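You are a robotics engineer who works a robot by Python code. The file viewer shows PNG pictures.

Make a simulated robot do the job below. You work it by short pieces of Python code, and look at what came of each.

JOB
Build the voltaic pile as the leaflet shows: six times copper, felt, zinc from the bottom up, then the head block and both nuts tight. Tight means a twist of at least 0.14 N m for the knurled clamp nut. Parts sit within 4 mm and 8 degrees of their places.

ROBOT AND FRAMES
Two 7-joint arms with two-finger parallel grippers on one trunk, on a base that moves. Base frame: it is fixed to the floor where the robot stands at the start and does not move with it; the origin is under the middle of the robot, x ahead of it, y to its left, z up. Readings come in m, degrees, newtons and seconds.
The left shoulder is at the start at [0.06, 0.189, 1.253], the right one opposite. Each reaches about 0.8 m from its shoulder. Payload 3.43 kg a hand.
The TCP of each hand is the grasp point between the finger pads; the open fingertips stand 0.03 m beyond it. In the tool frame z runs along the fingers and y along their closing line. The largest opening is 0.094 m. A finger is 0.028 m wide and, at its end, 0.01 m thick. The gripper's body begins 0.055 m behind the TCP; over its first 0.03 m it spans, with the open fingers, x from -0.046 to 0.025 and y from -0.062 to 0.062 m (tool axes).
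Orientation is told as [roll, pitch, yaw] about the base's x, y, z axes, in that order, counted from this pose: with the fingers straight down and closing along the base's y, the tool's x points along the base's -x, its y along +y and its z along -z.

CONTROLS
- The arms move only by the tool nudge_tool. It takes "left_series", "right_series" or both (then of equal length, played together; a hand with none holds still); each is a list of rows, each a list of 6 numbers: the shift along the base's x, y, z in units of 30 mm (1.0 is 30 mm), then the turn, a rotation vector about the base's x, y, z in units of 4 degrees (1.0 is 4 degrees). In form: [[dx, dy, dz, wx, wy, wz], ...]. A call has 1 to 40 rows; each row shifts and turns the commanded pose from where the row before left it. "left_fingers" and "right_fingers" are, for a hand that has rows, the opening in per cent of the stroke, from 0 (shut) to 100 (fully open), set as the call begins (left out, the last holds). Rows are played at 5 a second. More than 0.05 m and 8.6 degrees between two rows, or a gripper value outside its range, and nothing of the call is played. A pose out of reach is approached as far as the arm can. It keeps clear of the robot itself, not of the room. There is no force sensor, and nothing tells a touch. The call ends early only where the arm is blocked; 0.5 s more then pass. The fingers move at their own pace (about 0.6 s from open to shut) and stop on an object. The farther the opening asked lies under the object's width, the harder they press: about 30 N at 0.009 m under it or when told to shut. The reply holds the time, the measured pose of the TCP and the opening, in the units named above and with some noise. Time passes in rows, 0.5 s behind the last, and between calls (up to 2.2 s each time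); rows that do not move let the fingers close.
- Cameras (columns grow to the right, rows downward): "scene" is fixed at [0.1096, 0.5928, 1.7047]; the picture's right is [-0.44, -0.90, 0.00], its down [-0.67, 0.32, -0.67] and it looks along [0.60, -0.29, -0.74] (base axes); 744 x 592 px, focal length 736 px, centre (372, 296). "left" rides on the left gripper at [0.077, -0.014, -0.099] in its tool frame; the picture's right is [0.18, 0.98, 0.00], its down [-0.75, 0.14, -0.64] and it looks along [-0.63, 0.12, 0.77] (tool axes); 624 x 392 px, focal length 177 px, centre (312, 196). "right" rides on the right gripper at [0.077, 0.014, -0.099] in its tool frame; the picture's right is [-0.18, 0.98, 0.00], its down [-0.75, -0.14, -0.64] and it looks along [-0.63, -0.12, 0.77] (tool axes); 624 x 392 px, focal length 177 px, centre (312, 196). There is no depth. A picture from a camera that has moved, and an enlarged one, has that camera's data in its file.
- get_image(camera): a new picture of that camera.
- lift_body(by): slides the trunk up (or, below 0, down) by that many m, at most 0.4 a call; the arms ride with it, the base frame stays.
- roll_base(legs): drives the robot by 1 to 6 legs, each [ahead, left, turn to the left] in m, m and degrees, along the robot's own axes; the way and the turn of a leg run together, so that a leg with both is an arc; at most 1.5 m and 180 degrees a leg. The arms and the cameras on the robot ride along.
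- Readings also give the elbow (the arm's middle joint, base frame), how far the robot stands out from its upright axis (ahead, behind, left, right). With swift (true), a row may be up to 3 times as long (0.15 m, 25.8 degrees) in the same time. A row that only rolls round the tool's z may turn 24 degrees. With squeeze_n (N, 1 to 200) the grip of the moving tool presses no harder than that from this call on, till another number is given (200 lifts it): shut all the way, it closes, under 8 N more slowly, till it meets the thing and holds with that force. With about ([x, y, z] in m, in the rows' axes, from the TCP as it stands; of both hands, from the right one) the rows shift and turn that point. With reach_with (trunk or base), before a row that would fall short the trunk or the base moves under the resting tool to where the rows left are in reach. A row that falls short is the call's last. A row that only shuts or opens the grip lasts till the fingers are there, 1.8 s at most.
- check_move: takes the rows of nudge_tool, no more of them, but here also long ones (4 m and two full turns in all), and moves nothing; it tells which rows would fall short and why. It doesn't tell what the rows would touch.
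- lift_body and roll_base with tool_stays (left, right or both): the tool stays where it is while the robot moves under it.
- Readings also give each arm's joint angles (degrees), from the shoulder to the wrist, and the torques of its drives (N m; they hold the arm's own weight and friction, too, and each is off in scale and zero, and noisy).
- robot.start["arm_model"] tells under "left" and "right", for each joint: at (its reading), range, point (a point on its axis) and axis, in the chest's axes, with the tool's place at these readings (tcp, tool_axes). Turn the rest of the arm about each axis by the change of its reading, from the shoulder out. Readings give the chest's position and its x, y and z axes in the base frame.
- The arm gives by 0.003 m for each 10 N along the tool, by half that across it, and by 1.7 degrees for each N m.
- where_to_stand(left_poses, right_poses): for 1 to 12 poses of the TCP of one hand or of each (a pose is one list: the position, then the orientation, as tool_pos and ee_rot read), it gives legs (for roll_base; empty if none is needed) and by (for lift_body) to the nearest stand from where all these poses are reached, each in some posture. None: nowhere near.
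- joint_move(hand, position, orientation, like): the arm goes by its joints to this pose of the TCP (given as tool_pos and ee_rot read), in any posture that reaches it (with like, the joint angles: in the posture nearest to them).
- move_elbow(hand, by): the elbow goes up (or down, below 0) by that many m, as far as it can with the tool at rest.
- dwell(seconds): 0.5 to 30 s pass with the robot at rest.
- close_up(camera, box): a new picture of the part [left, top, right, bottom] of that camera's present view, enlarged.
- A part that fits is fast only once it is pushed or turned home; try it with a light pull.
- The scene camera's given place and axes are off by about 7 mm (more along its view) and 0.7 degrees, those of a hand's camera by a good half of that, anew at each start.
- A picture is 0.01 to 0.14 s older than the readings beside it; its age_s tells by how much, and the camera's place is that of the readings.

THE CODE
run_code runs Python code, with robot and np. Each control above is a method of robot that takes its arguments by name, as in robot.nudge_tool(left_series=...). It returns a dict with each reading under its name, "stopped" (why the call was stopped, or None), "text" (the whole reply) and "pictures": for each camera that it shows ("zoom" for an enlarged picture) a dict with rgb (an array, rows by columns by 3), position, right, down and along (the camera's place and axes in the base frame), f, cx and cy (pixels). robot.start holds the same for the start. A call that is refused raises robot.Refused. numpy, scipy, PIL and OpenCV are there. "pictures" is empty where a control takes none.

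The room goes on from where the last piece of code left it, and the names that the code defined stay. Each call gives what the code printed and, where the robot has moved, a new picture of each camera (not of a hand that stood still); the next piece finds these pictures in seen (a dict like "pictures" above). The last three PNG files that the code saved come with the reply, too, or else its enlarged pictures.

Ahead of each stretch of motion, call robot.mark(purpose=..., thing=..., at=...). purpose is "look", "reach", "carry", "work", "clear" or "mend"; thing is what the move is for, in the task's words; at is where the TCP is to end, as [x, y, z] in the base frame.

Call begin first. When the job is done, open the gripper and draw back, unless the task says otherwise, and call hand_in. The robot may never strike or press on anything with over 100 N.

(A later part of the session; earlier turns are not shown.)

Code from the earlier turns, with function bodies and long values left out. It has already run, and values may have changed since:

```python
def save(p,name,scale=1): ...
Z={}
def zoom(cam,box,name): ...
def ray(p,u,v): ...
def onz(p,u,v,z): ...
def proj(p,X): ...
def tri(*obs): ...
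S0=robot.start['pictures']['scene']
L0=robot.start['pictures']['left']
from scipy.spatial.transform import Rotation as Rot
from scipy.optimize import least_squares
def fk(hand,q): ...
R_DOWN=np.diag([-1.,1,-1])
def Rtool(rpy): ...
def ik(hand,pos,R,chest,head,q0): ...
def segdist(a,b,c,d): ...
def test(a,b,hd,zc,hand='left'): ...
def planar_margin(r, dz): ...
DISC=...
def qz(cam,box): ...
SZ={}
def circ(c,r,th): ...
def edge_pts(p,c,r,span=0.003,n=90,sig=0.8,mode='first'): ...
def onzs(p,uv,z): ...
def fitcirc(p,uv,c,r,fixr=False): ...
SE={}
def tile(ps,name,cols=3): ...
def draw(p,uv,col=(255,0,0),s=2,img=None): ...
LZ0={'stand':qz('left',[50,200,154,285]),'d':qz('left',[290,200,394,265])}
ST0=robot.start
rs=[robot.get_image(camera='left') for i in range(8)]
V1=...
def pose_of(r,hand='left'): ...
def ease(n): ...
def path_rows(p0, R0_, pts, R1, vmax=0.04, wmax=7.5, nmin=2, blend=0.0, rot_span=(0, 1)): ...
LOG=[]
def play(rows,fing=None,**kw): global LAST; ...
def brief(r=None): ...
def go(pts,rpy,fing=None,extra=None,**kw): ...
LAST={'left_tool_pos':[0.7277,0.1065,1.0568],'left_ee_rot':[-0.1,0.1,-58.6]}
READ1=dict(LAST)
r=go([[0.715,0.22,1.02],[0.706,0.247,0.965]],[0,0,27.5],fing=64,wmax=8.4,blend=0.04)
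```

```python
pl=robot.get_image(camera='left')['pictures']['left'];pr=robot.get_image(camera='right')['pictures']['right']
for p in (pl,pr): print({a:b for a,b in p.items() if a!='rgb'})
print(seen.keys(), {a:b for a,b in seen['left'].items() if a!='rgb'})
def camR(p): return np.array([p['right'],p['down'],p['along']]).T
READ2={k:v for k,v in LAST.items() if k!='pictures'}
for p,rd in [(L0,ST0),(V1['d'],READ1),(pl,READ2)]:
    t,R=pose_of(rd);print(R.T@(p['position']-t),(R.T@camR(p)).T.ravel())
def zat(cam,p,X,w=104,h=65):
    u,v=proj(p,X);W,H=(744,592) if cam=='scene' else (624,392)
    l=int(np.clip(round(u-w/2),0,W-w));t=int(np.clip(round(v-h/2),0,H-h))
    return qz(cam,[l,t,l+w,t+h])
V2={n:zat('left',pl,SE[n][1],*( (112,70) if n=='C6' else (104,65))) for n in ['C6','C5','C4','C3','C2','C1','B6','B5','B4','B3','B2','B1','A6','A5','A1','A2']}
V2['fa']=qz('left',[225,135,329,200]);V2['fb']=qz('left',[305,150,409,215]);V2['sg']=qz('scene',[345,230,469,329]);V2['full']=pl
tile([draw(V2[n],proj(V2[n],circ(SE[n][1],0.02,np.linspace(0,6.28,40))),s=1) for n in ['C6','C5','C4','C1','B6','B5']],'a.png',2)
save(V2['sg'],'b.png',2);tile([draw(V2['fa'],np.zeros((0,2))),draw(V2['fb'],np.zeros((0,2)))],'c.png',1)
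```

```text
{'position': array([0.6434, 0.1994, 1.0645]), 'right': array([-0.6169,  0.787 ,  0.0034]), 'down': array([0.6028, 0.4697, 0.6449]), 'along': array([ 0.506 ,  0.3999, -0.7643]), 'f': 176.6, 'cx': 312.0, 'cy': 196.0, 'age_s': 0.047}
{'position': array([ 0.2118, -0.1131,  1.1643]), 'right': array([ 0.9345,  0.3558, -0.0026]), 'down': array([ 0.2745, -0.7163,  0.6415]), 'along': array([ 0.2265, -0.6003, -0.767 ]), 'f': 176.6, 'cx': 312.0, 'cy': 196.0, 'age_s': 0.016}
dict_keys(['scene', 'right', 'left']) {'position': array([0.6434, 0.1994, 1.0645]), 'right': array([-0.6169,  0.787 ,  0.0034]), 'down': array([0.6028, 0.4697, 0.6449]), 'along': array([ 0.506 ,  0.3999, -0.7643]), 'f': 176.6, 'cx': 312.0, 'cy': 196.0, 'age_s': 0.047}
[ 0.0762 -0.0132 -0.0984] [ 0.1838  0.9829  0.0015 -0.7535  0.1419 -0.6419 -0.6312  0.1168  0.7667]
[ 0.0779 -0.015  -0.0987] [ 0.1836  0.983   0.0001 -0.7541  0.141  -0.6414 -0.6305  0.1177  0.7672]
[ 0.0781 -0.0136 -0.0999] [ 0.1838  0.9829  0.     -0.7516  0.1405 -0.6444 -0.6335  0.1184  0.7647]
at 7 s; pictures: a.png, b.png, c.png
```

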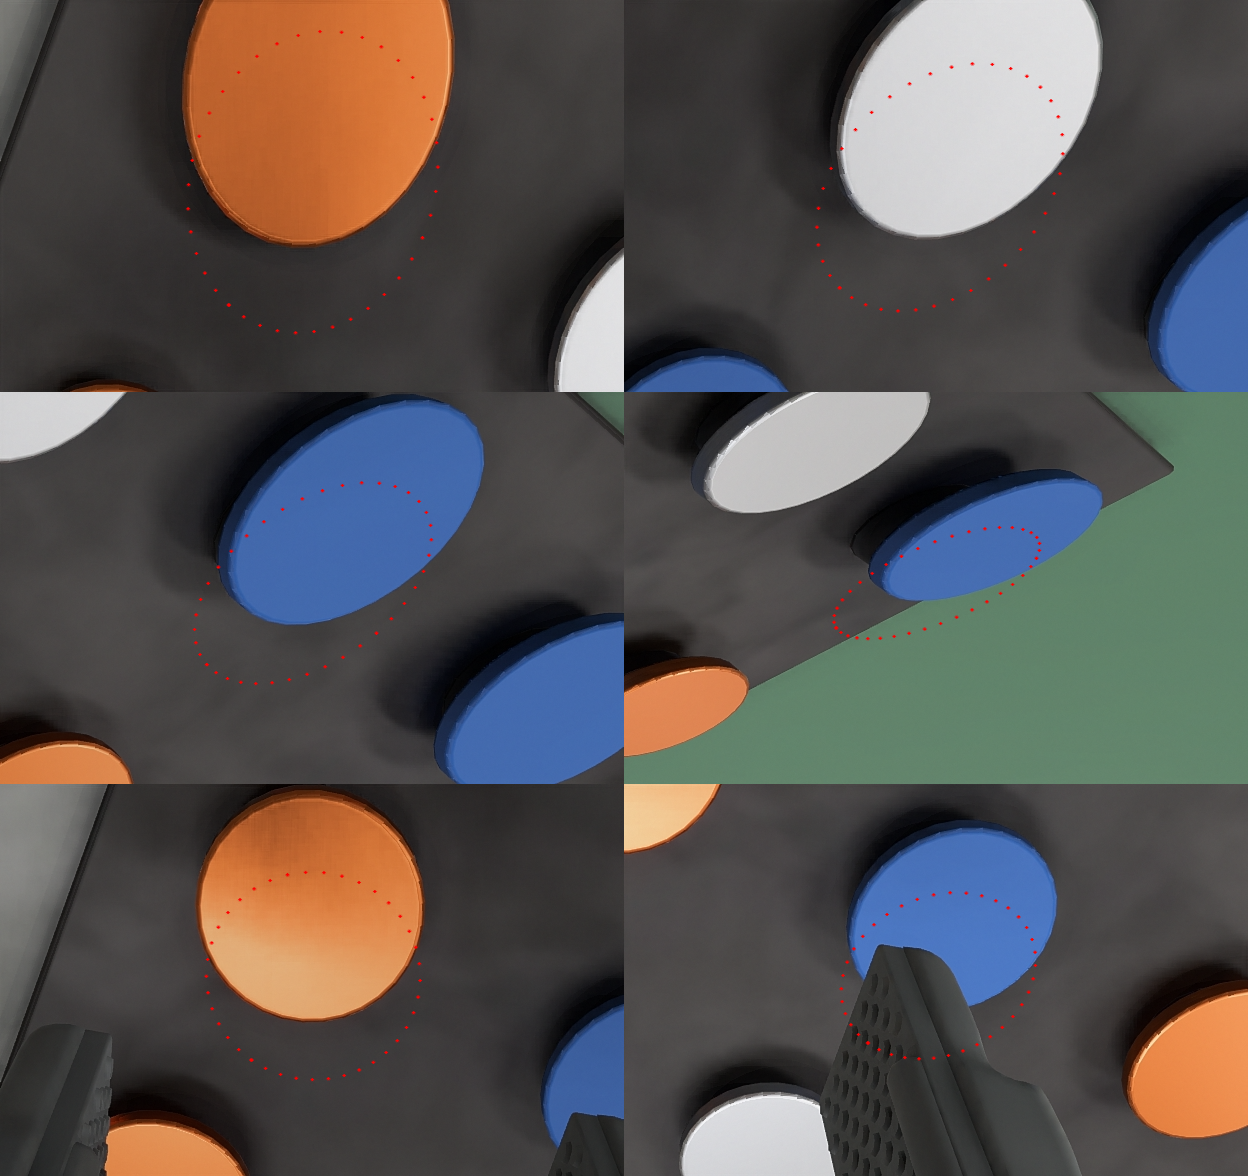

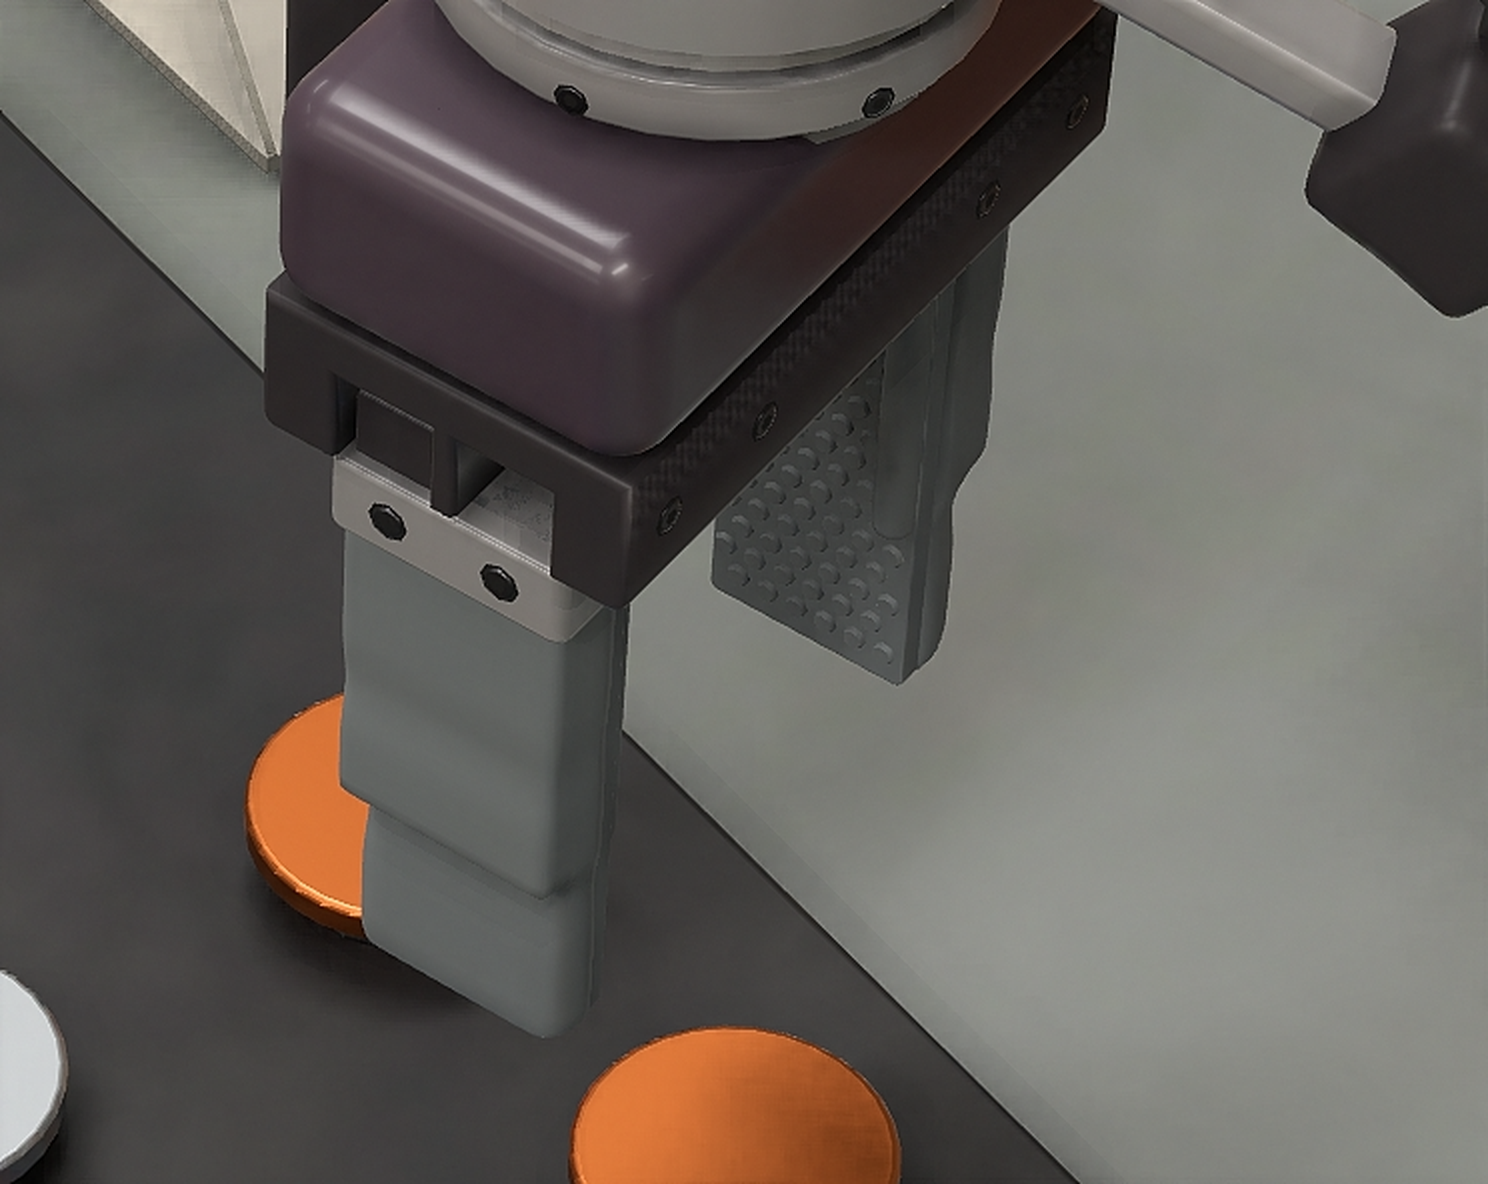

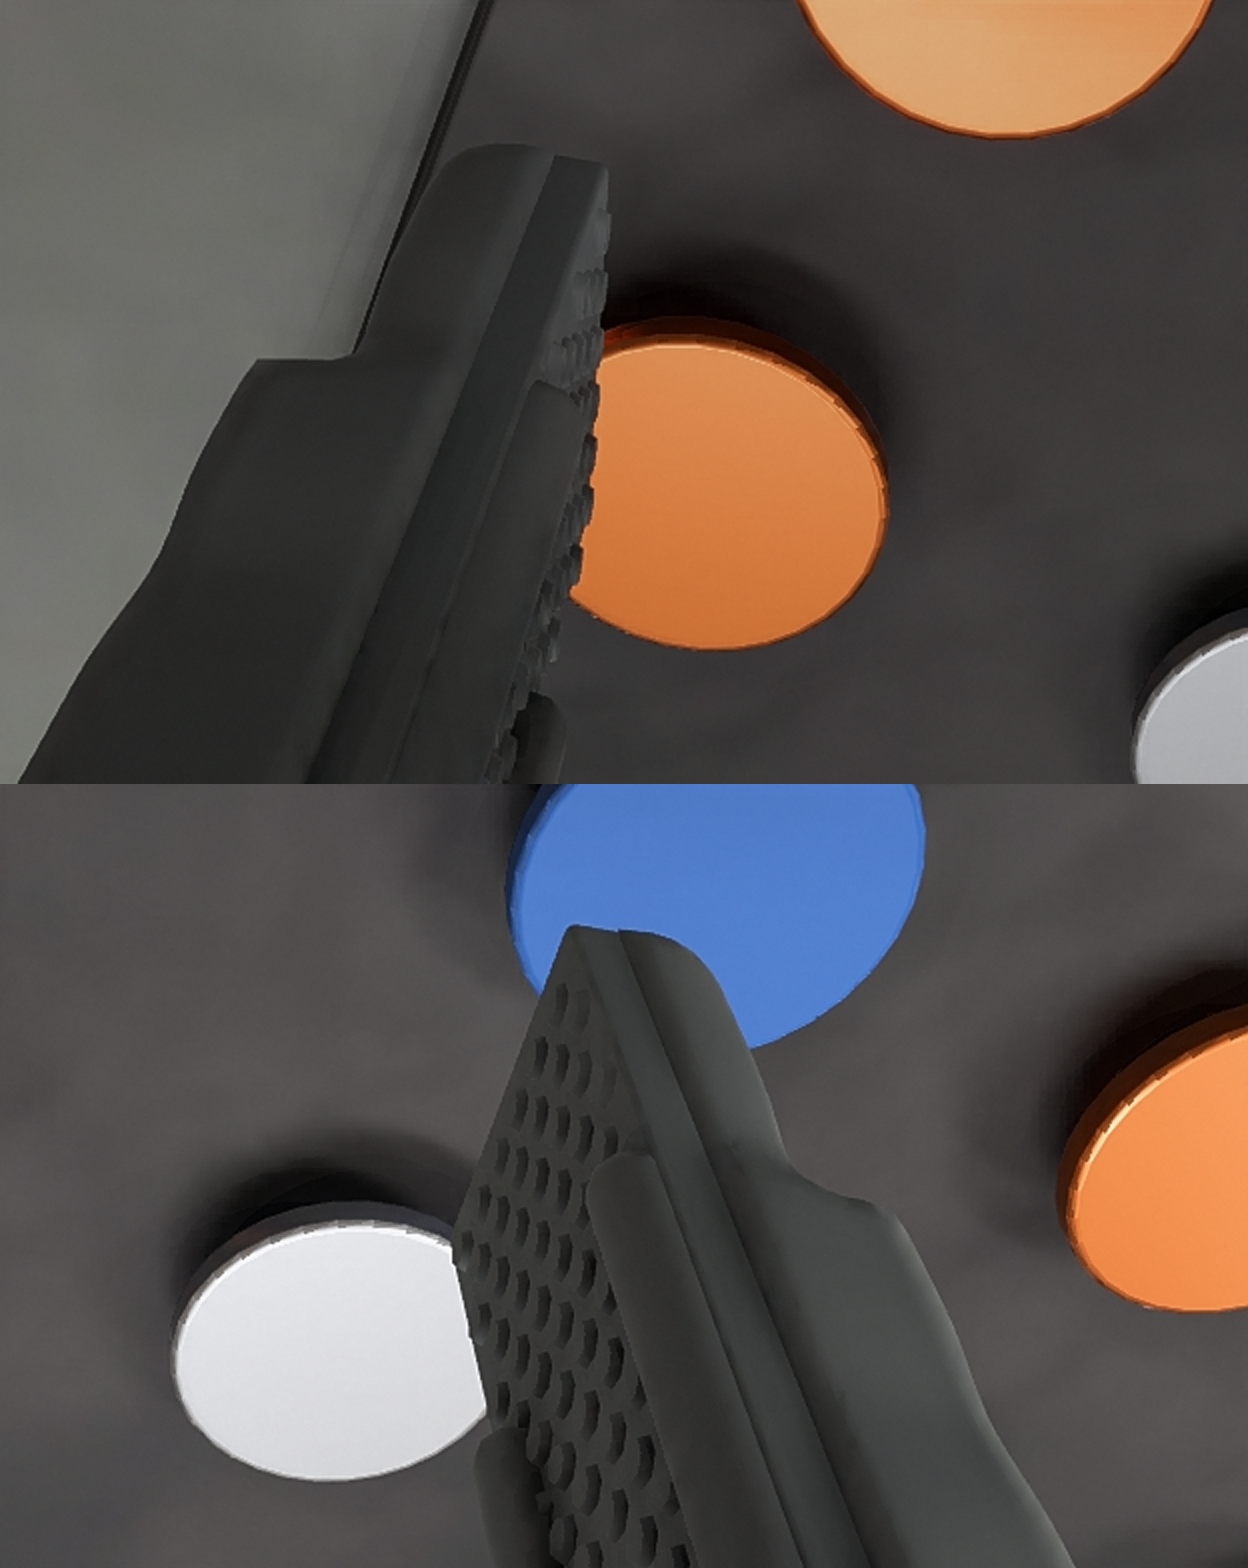

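```python
print({a:b for a,b in seen['right'].items() if a!='rgb'})
V2['C6']=qz('left',[290,16,402,86]);V2['C5']=qz('left',[358,66,462,131]);V2['B6']=qz('left',[257,94,361,159])
OBS=[] # (camera, picture, landmark, uv, sigma px)
def disc_obs(p,c,r=0.0195,span=0.003,its=3):
    c=np.array(c,float)
    for it in range(its):
        uv,th=edge_pts(p,c,r,span=span if it<its-1 else 0.002);c,r,e=fitcirc(p,uv,c,r)
    return c,r,e,uv
ims=[];DO={}
for n in ['C6','C5','C4','C3','C2','C1','B6','B5','B4','B3','B2','B1','A6','A5','A1','A2']:
    c=SE[n][1].copy();c[:2]=pl['position'][:2]+(c[:2]-pl['position'][:2])*0.96+np.array([-0.009,-0.006]);c[2]=0.88
    c=onz(V2[n],*proj(V2[n],SE[n][1]+np.array([-0.0095,-0.007,0])),0.878)
    c,r,e,uv=disc_obs(V2[n],c,span=0.006,its=4);DO[n]=(c,r,e,uv)
    print(n,c,round(r*1000,2),np.round(np.median(np.abs(e)),3),(np.abs(e)<0.3).sum(),np.round((c-SE[n][1])*1000,1))
    ims.append(draw(V2[n],uv,s=1)[:, 110:510])
tile(ims,'a.png',4)
```

```text
{'position': array([ 0.2118, -0.1131,  1.1643]), 'right': array([ 0.9345,  0.3558, -0.0026]), 'down': array([ 0.2745, -0.7163,  0.6415]), 'along': array([ 0.2265, -0.6003, -0.767 ]), 'f': 176.6, 'cx': 312.0, 'cy': 196.0, 'age_s': 0.016}
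C6 [0.6296 0.2254 0.878 ] 19.11 0.082 76 [-9.5 -9.2  6. ]
C5 [0.6165 0.2982 0.878 ] 19.25 0.057 87 [ -9.7 -10.8   6. ]
C4 [0.5984 0.3692 0.878 ] 19.14 0.102 67 [ -9.8 -12.3   6. ]
C3 [0.5899 0.4434 0.878 ] 19.01 0.112 68 [-10.  -14.5   6. ]
C2 [0.577  0.5151 0.878 ] 19.1 0.176 67 [-10.1 -17.4   6. ]
C1 [0.5594 0.5853 0.878 ] 18.83 0.192 57 [ -9.9 -19.7   6. ]
B6 [0.6966 0.2375 0.878 ] 18.99 0.029 78 [-11.2  -9.2   6. ]
B5 [0.6835 0.3107 0.878 ] 19.29 0.153 59 [-11.7 -10.4   6. ]
B4 [0.6703 0.3831 0.878 ] 19.2 0.102 71 [-12.1 -12.4   6. ]
B3 [0.6569 0.4556 0.878 ] 19.17 0.14 72 [-12.5 -14.6   6. ]
B2 [0.6438 0.5282 0.878 ] 18.96 0.141 66 [-12.5 -16.8   6. ]
B1 [0.6313 0.5976 0.878 ] 18.9 0.265 48 [-12.8 -20.3   6. ]
A6 [0.7644 0.2486 0.878 ] 19.22 0.114 54 [-12.9  -9.2   6. ]
A5 [0.7511 0.3228 0.878 ] 19.41 0.095 68 [-13.6 -10.5   6. ]
A1 [0.695  0.6139 0.878 ] 18.96 0.196 51 [-15.4 -19.6   6. ]
A2 [0.712  0.5433 0.878 ] 18.85 0.187 51 [-14.9 -16.6   6. ]
at 7 s; pictures: a.png
```

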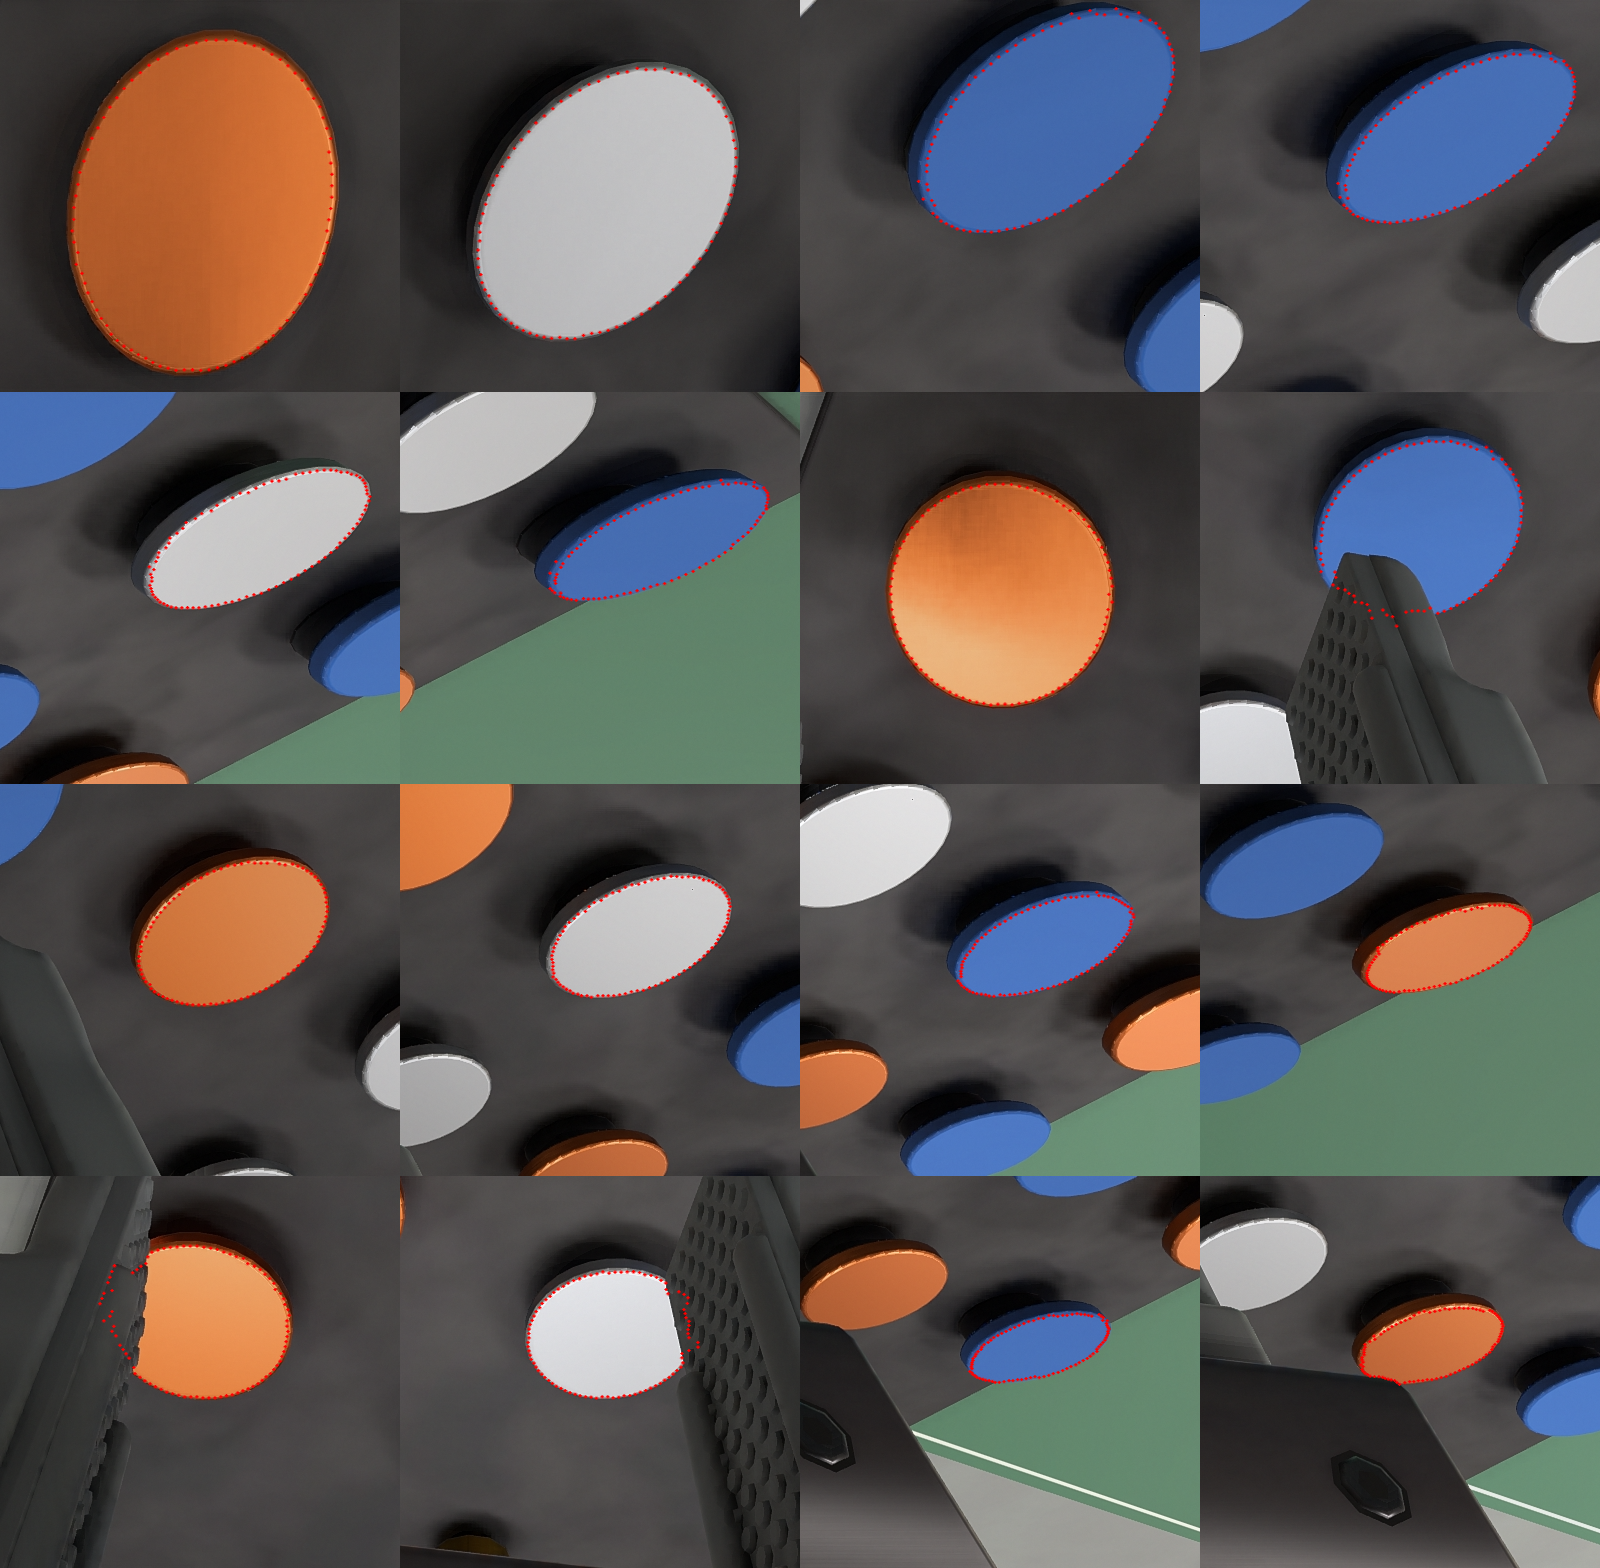

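```python
Mr=np.array([[0.1837,0.983,0],[-0.7541,0.141,-0.6415],[-0.6305,0.118,0.7671]]).T
U,_,Vt=np.linalg.svd(Mr);Mr=U@Vt;Mt=np.array([0.0772,-0.0144,-0.099])
def orth(R):
    U,_,Vt=np.linalg.svd(R);return U@Vt
def tool_of(p):
    R=orth(camR(p))@Mr.T;return p['position']-R@Mt,R
def rpy_of(R): return Rot.from_matrix(R@R_DOWN).as_euler('xyz',degrees=True)
def corr(p,d):
    R=orth(camR(p));R2=R@Rot.from_rotvec(d[3:]).as_matrix();q=dict(p)
    q['position']=p['position']+R@d[:3];q['right'],q['down'],q['along']=R2.T;return q
OBS=[]
for n in DISC: OBS.append(('scene',SZ[n],('disc',n),proj(SZ[n],SE[n][1]),0.7))
for n in DO: OBS.append(('left',V2[n],('disc',n),proj(V2[n],DO[n][0]),1.2))
ims=[]
for cam_,p,names in [('left',V1['d'],['A6','B6']),('left',LZ0['d'],['C1','C2']),('right',Z['r1'],['C6','C5','C4','B5','B4','A5','A4','A3'])]:
    guess={'A6':None}
    im=None
    for n in names:
        if p is V1['d']:
            u,v={'A6':(413,45),'B6':(371,5)}[n];X=onz(seen['left'] if False else {**p,'f':176.6,'cx':312,'cy':196},u,v,0.878)
        elif p is LZ0['d']: X=onz(p,*{'C1':(419,165),'C2':(237,173)}[n],0.878)
        else: X=onz(p,*dict(C6=(173.5,175.5),C5=(301,149.5),C4=(440,115),B5=(267,210),B4=(390.5,186),A5=(240.5,260),A4=(351.5,241),A3=(470,218.5))[n],0.878)
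        c,r,e,uv=disc_obs(p,X,span=0.005,its=4);print(n,c,round(r*1000,2),np.median(np.abs(e)).round(3))
        OBS.append((cam_,p,('disc',n),proj(p,c),1.2));im=draw(p,uv,s=1,img=im)
    ims.append(im)
tile(ims,'a.png',2)
s1=Z['stand1']
for i,uv in enumerate([(241.5,458.3),(304.5,382.7),(422.5,439.7),(361.5,517.5)]): OBS.append(('scene',s1,('foot',i),np.array(uv)+.2,0.7))
for i,uv in enumerate([(307.3,187.3),(385.7,62.3),(500.2,168.7),(448.7,197.3)]): OBS.append(('scene',s1,('top',i),np.array(uv)+.2,0.7))
for l,uv in [(('foot',0),(892,213)),(('foot',1),(869,427)),(('foot',3),(633,153)),(('top',0),(724,613))]: OBS.append(('left',V1['fa'],l,np.array(uv)/2+.25,1))
OBS.append(('left',V1['st'],('top',1),np.array((493,745))/2+.25,1.5))
for i,uv in [(2,(324,163)),(3,(371,151)),(1,(385,201)),(0,(432,189))]: OBS.append(('left',LZ0['stand'],('foot',i),np.array(uv)+.5,1.5))
def fo(cam_,p,view,gap,sx,sy,uv,s=1.2): OBS.append((cam_,p,('fing',view,gap,sx,sy),np.array(uv)/2+.25,s))
fo('left',V1['fa'],V1['fa'],.0942,1,-1,(696.5,178));fo('left',V1['fa'],V1['fa'],.0942,-1,-1,(706.5,535),2)
fo('left',V1['fb'],V1['fa'],.0942,1,1,(506,181));fo('left',V1['fb'],V1['fa'],.0942,-1,1,(364,491))
fo('left',V2['fa'],pl,.0600,1,-1,(608,164));fo('left',V2['fb'],pl,.0600,1,1,(570,141));fo('left',V2['fb'],pl,.0600,-1,1,(452,471))
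fo('scene',V1['sg'],V1['fa'],.0942,1,1,(247,801));fo('scene',V1['sg'],V1['fa'],.0942,-1,1,(358,682));fo('scene',V1['sg'],V1['fa'],.0942,1,-1,(988,1109))
fo('scene',V2['sg'],pl,.0600,1,-1,(900,687));fo('scene',V2['sg'],pl,.0600,-1,-1,(711,584))
PAR={'scene':np.zeros(6),'left':np.zeros(6),'right':np.zeros(6),'zd':np.full(3,0.875),'stand':np.array([0.695,0.005,np.radians(27.5),0.0173,0.88,0.11,0.096]),'fing':np.array([0.014,0,0,0,0.0])}
for n in DISC: PAR[n]=SE[n][1][:2]-0.009
KI={'copper':0,'felt':1,'zinc':2}
ROD=[(1,1),(1,-1),(-1,-1),(-1,1)]
def landmark(l,P):
    if l[0]=='disc': return np.r_[P[l[1]],P['zd'][KI[DISC[l[1]][0]]]]
    if l[0] in('foot','top'):
        s=P[l[2] if len(l)>2 else 'stand'];a,b=ROD[l[1]];c,sn=np.cos(s[2]),np.sin(s[2])
        return np.array([s[0]+s[3]*(a*c-b*sn),s[1]+s[3]*(a*sn+b*c),s[4]+(0 if l[0]=='foot' else s[5] if l[1]%2 else s[6])])
    if l[0]=='fing':
        t,R=tool_of(l[1]);f=P['fing'];return t+R@np.array([l[3]*f[0]+f[1],l[4]*(l[2]+f[4])/2+f[2],0.03+f[3]])
    if l[0]=='pt': return P[l[1]]
def BA(verbose=True):
    keys=list(PAR);sz=np.cumsum([0]+[len(PAR[k]) for k in keys])
    un=lambda x:{k:x[sz[i]:sz[i+1]] for i,k in enumerate(keys)}
    def res(x):
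        P=un(x);o=[(proj(corr(p,P[c]),landmark(l,P))-uv)/s for c,p,l,uv,s in OBS]
        o+=[P['scene']/np.r_[.007,.007,.012,[.012]*3],P['left']/np.r_[[.004]*3,[.007]*3],P['right']/np.r_[[.004]*3,[.007]*3],(P['fing']-[.014,0,0,0,0])/[.0005,.0004,.0004,.0005,.001],np.diff(P['zd'])/.0007]
        return np.concatenate(o)
    s=least_squares(res,np.concatenate([PAR[k] for k in keys]),loss='soft_l1',x_scale=0.001,max_nfev=40)
    PAR.update(un(s.x));sd=un(np.sqrt(np.diag(np.linalg.inv(s.jac.T@s.jac))))
    for k in keys:
        if k not in DISC or k=='B6': print(k,PAR[k],'+-',np.round(sd[k]*1000,2))
    rr=res(s.x)[:2*len(OBS)].reshape(-1,2)
    print('rms',np.sqrt((rr**2).mean()))
    if verbose:
        for (c,p,l,uv,sg),e in zip(OBS,rr):
            if np.linalg.norm(e)>1.5: print(c,[x for x in l if not isinstance(x,dict)],np.round(e*sg,1))
BA()
```

```text
A6 [0.7634 0.2478 0.878 ] 19.07 0.056
B6 [0.6958 0.2368 0.878 ] 19.08 0.04
C1 [0.5487 0.5925 0.878 ] 19.85 0.113
C2 [0.567 0.522 0.878] 19.6 0.162
C6 [0.6263 0.2249 0.878 ] 19.92 0.455
C5 [0.6123 0.2992 0.878 ] 20.02 0.504
C4 [0.5929 0.3711 0.878 ] 19.74 0.489
B5 [0.6807 0.3115 0.878 ] 19.61 0.605
B4 [0.6678 0.387  0.878 ] 19.9 0.656
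A5 [0.7502 0.3251 0.878 ] 20.0 0.54
A4 [0.7353 0.3987 0.878 ] 19.4 0.471
A3 [0.7218 0.4732 0.878 ] 19.39 0.565
scene [ 0.002   0.0059 -0.0071  0.0007  0.0079 -0.0107] +- [1.44 1.86 1.23 1.76 1.39 0.76]
left [ 0.0003 -0.0005  0.0007  0.0006  0.004   0.0016] +- [0.21 0.48 0.51 0.95 0.55 0.71]
right [ 0.0006 -0.0017  0.0016  0.0025 -0.0023  0.001 ] +- [2.03 2.5  2.91 4.37 3.21 3.4 ]
zd [0.8722 0.8723 0.8723] +- [0.61 0.61 0.61]
stand [0.6999 0.0012 0.4856 0.0174 0.8772 0.1124 0.0963] +- [0.27 0.28 3.1  0.05 0.75 0.31 0.28]
fing [ 0.0138  0.0002  0.0009 -0.0001  0.0019] +- [0.1  0.24 0.23 0.5  0.29]
B6 [0.6972 0.2394] +- [0.2  0.23]
rms 0.6548001026350074
left ['disc', 'A6'] [2.1 0.4]
left ['disc', 'C1'] [0.6 3. ]
left ['disc', 'C2'] [-0.   2.6]
left ['top', 1] [-1.2  2.3]
left ['fing', 0.06, -1, 1] [-1.1 -5.9]
scene ['fing', 0.0942, -1, 1] [-0.9 -2.3]
at 7 s; pictures: a.png
```

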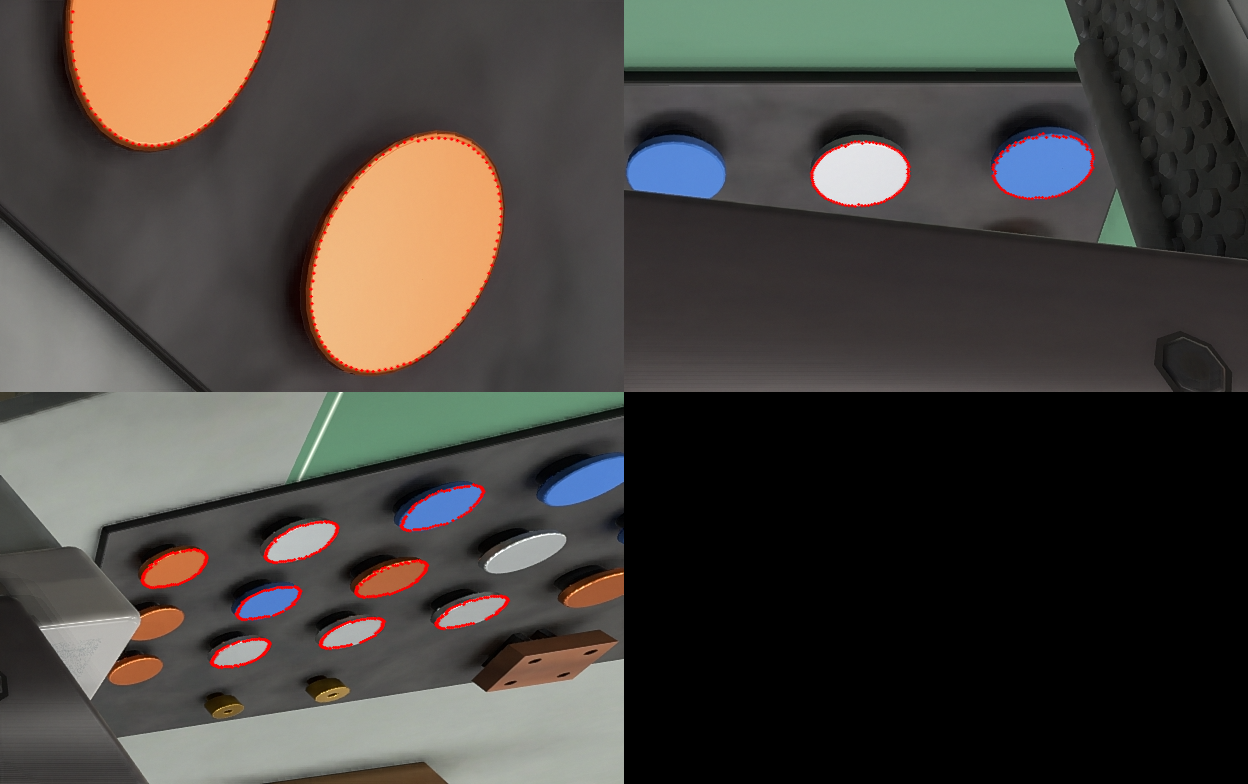

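```python
def CL(p): return corr(p,PAR['left'])
def CS(p): return corr(p,PAR['scene'])
print('tray corner',tri((CL(V2['C1']),550,76),(CS(Z['d1']),240,603)),tri((CL(V2['C1']),550,76),(CS(S0),182.5,549)))
th=np.linspace(0,2*np.pi,60)
ims=[]
for n,p,C_ in [('C2',V2['C2'],CL),('C3',V2['C3'],CL),('B4',V2['B4'],CL),('C6',SZ['C6'],CS),('C4',SZ['C4'],CS),('A3',SZ['A3'],CS)]:
    c=landmark(('disc',n),PAR);q=C_(p)
    im=draw(p,proj(q,circ(c-[0,0,0.0007],0.02,th)),s=3)
    im=draw(p,proj(q,circ(c-[0,0,0.0043],0.02,th)),s=3,img=im,col=(0,255,0))
    u,v=(proj(q,c)*3).astype(int);ims.append(im[max(v-290,0):v+290,u-420:u+420])
tile(ims,'a.png',2)
```

```text
tray corner (array([0.5148, 0.6318, 0.8578]), [0.0006815227878561239, 0.0006815227878559251]) (array([0.5154, 0.6302, 0.8586]), [0.0007858618097198132, 0.0007858618097196765])
at 7 s; pictures: a.png
```

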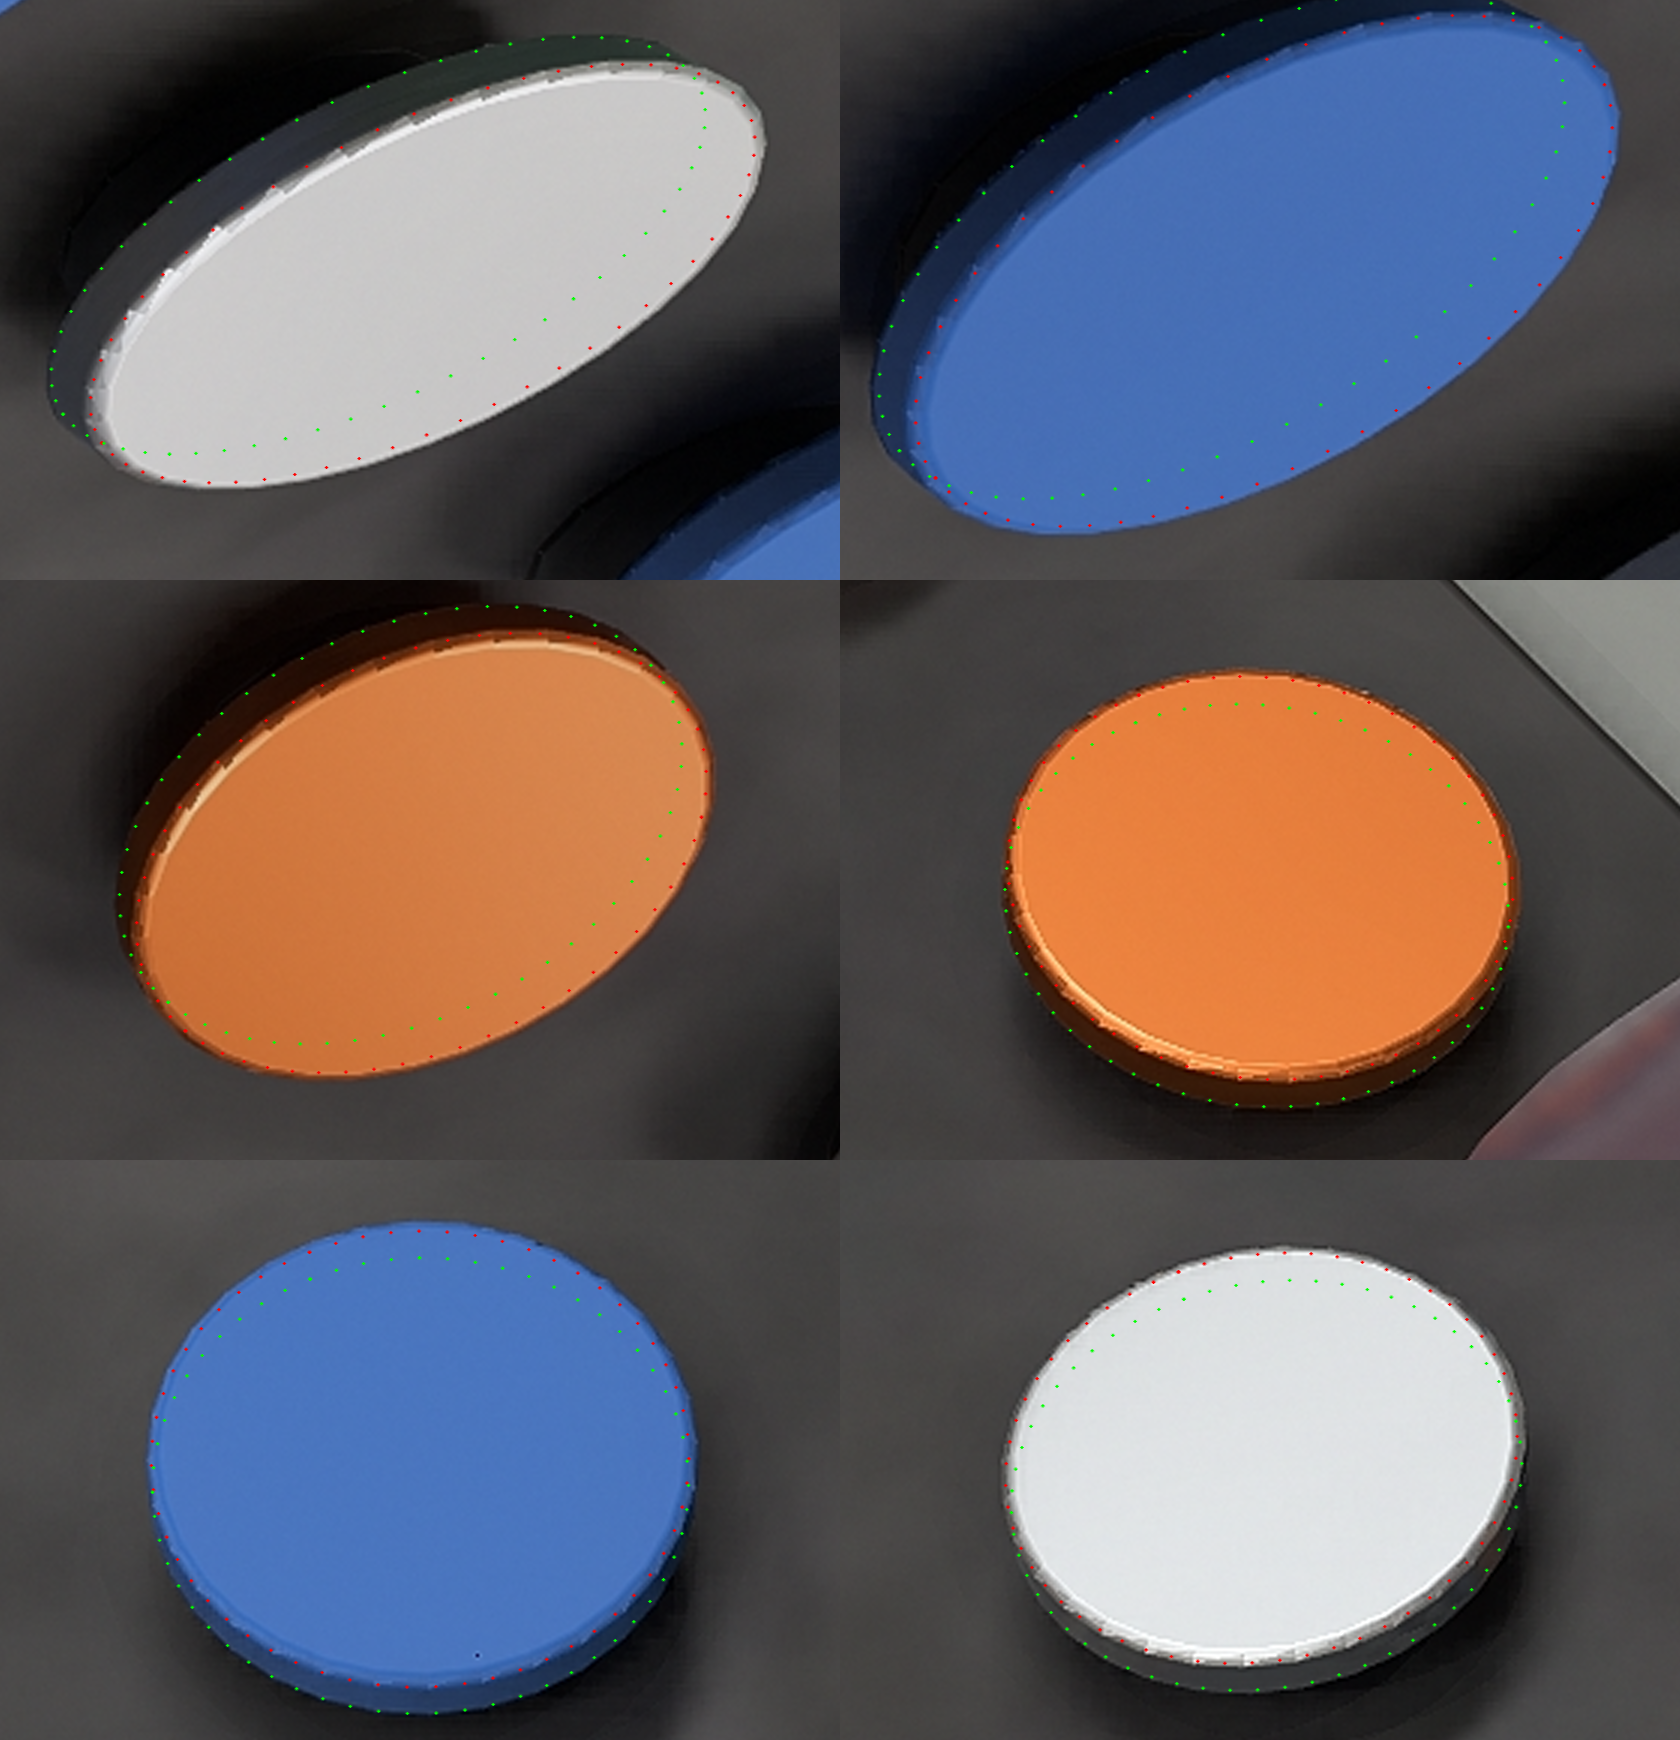

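```python
def fpose(p):
    t,R=tool_of(p);f=PAR['fing'];return t+R@np.array([f[1],f[2],f[3]]),R
def here(show=True):
    global PL
    PL=robot.get_image(camera='left')['pictures']['left'];t,R=fpose(PL)
    if show: print('  cam pose',t,np.round(rpy_of(R),2),' reading-cam',np.round(R.T@(np.array(LAST['left_tool_pos'])-t)*1000,1))
    return t,R
def go(pts,rpy,fing=None,extra=None,start=None,**kw):
    p0,R0_=start if start is not None else here(False)
    kk={k:kw.pop(k) for k in ['squeeze_n','reach_with'] if k in kw}
    rows=path_rows(p0,R0_,pts,Rtool(rpy),**kw)+(extra or [])
    r=play(rows,fing,**kk);brief(r);t,R=here();print('  err mm',np.round((t-pts[-1])*1000,2),'rows',len(rows));return t,R
here()
YAW=27.8
t,R=go([[0.6972,0.2394,0.915]],[0,0,YAW],vmax=0.02)
pl3=PL
V3={n:zat('left',CL(pl3),landmark(('disc',n),PAR),*( (136,85) if n in('C6','B6','C5') else (104,65))) for n in ['C6','C5','C4','C3','C2','C1','B6','B4','B3','B2']}
ims=[]
for n,p in V3.items():
    c,r,e,uv=disc_obs(CL(p),landmark(('disc',n),PAR),span=0.004)
    print(n,np.round((c-landmark(('disc',n),PAR))*1000,2),round(r*1000,2),np.median(np.abs(e)).round(3));ims.append(draw(p,uv,s=1))
tile(ims,'a.png',3)
```

```text
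cam pose [0.7048 0.2491 0.9659] [ 0.24 -0.22 27.5 ]  reading-cam [-0.7 -1.8  1.3]
t 8.6 pos [0.6963, 0.2376, 0.9135] rot [-0.1, 0.2, 28.0] gap 0.0597 q [64.9, 37.1, 38.6, 99.4, 2.2, 5.0, 19.3] tau [-2.29, -16.29, -7.25, -2.25, 0.0, -0.07, -0.06] chest z 1.2527  
  cam pose [0.6979 0.2385 0.9138] [-0.16  0.09 27.88]  reading-cam [ 1.8 -0.1  0.3]
  err mm [ 0.68 -0.89 -1.21] rows 4
C6 [ 0.38 -0.97  0.  ] 19.64 0.041
C5 [ 0.35 -1.1   0.  ] 19.78 0.084
C4 [ 0.43 -1.08  0.  ] 19.66 0.08
C3 [ 0.54 -1.12  0.  ] 19.59 0.115
C2 [ 0.36 -1.36  0.  ] 19.69 0.201
C1 [ 0.78 -1.66  0.  ] 19.49 0.2
B6 [ 0.51 -0.9   0.  ] 19.48 0.099
B4 [ 0.16 -1.09  0.  ] 19.65 0.165
B3 [ 0.15 -1.4   0.  ] 19.72 0.208
B2 [ 0.53 -1.44  0.  ] 19.59 0.104
at 9 s; pictures: scene, left, a.png
```

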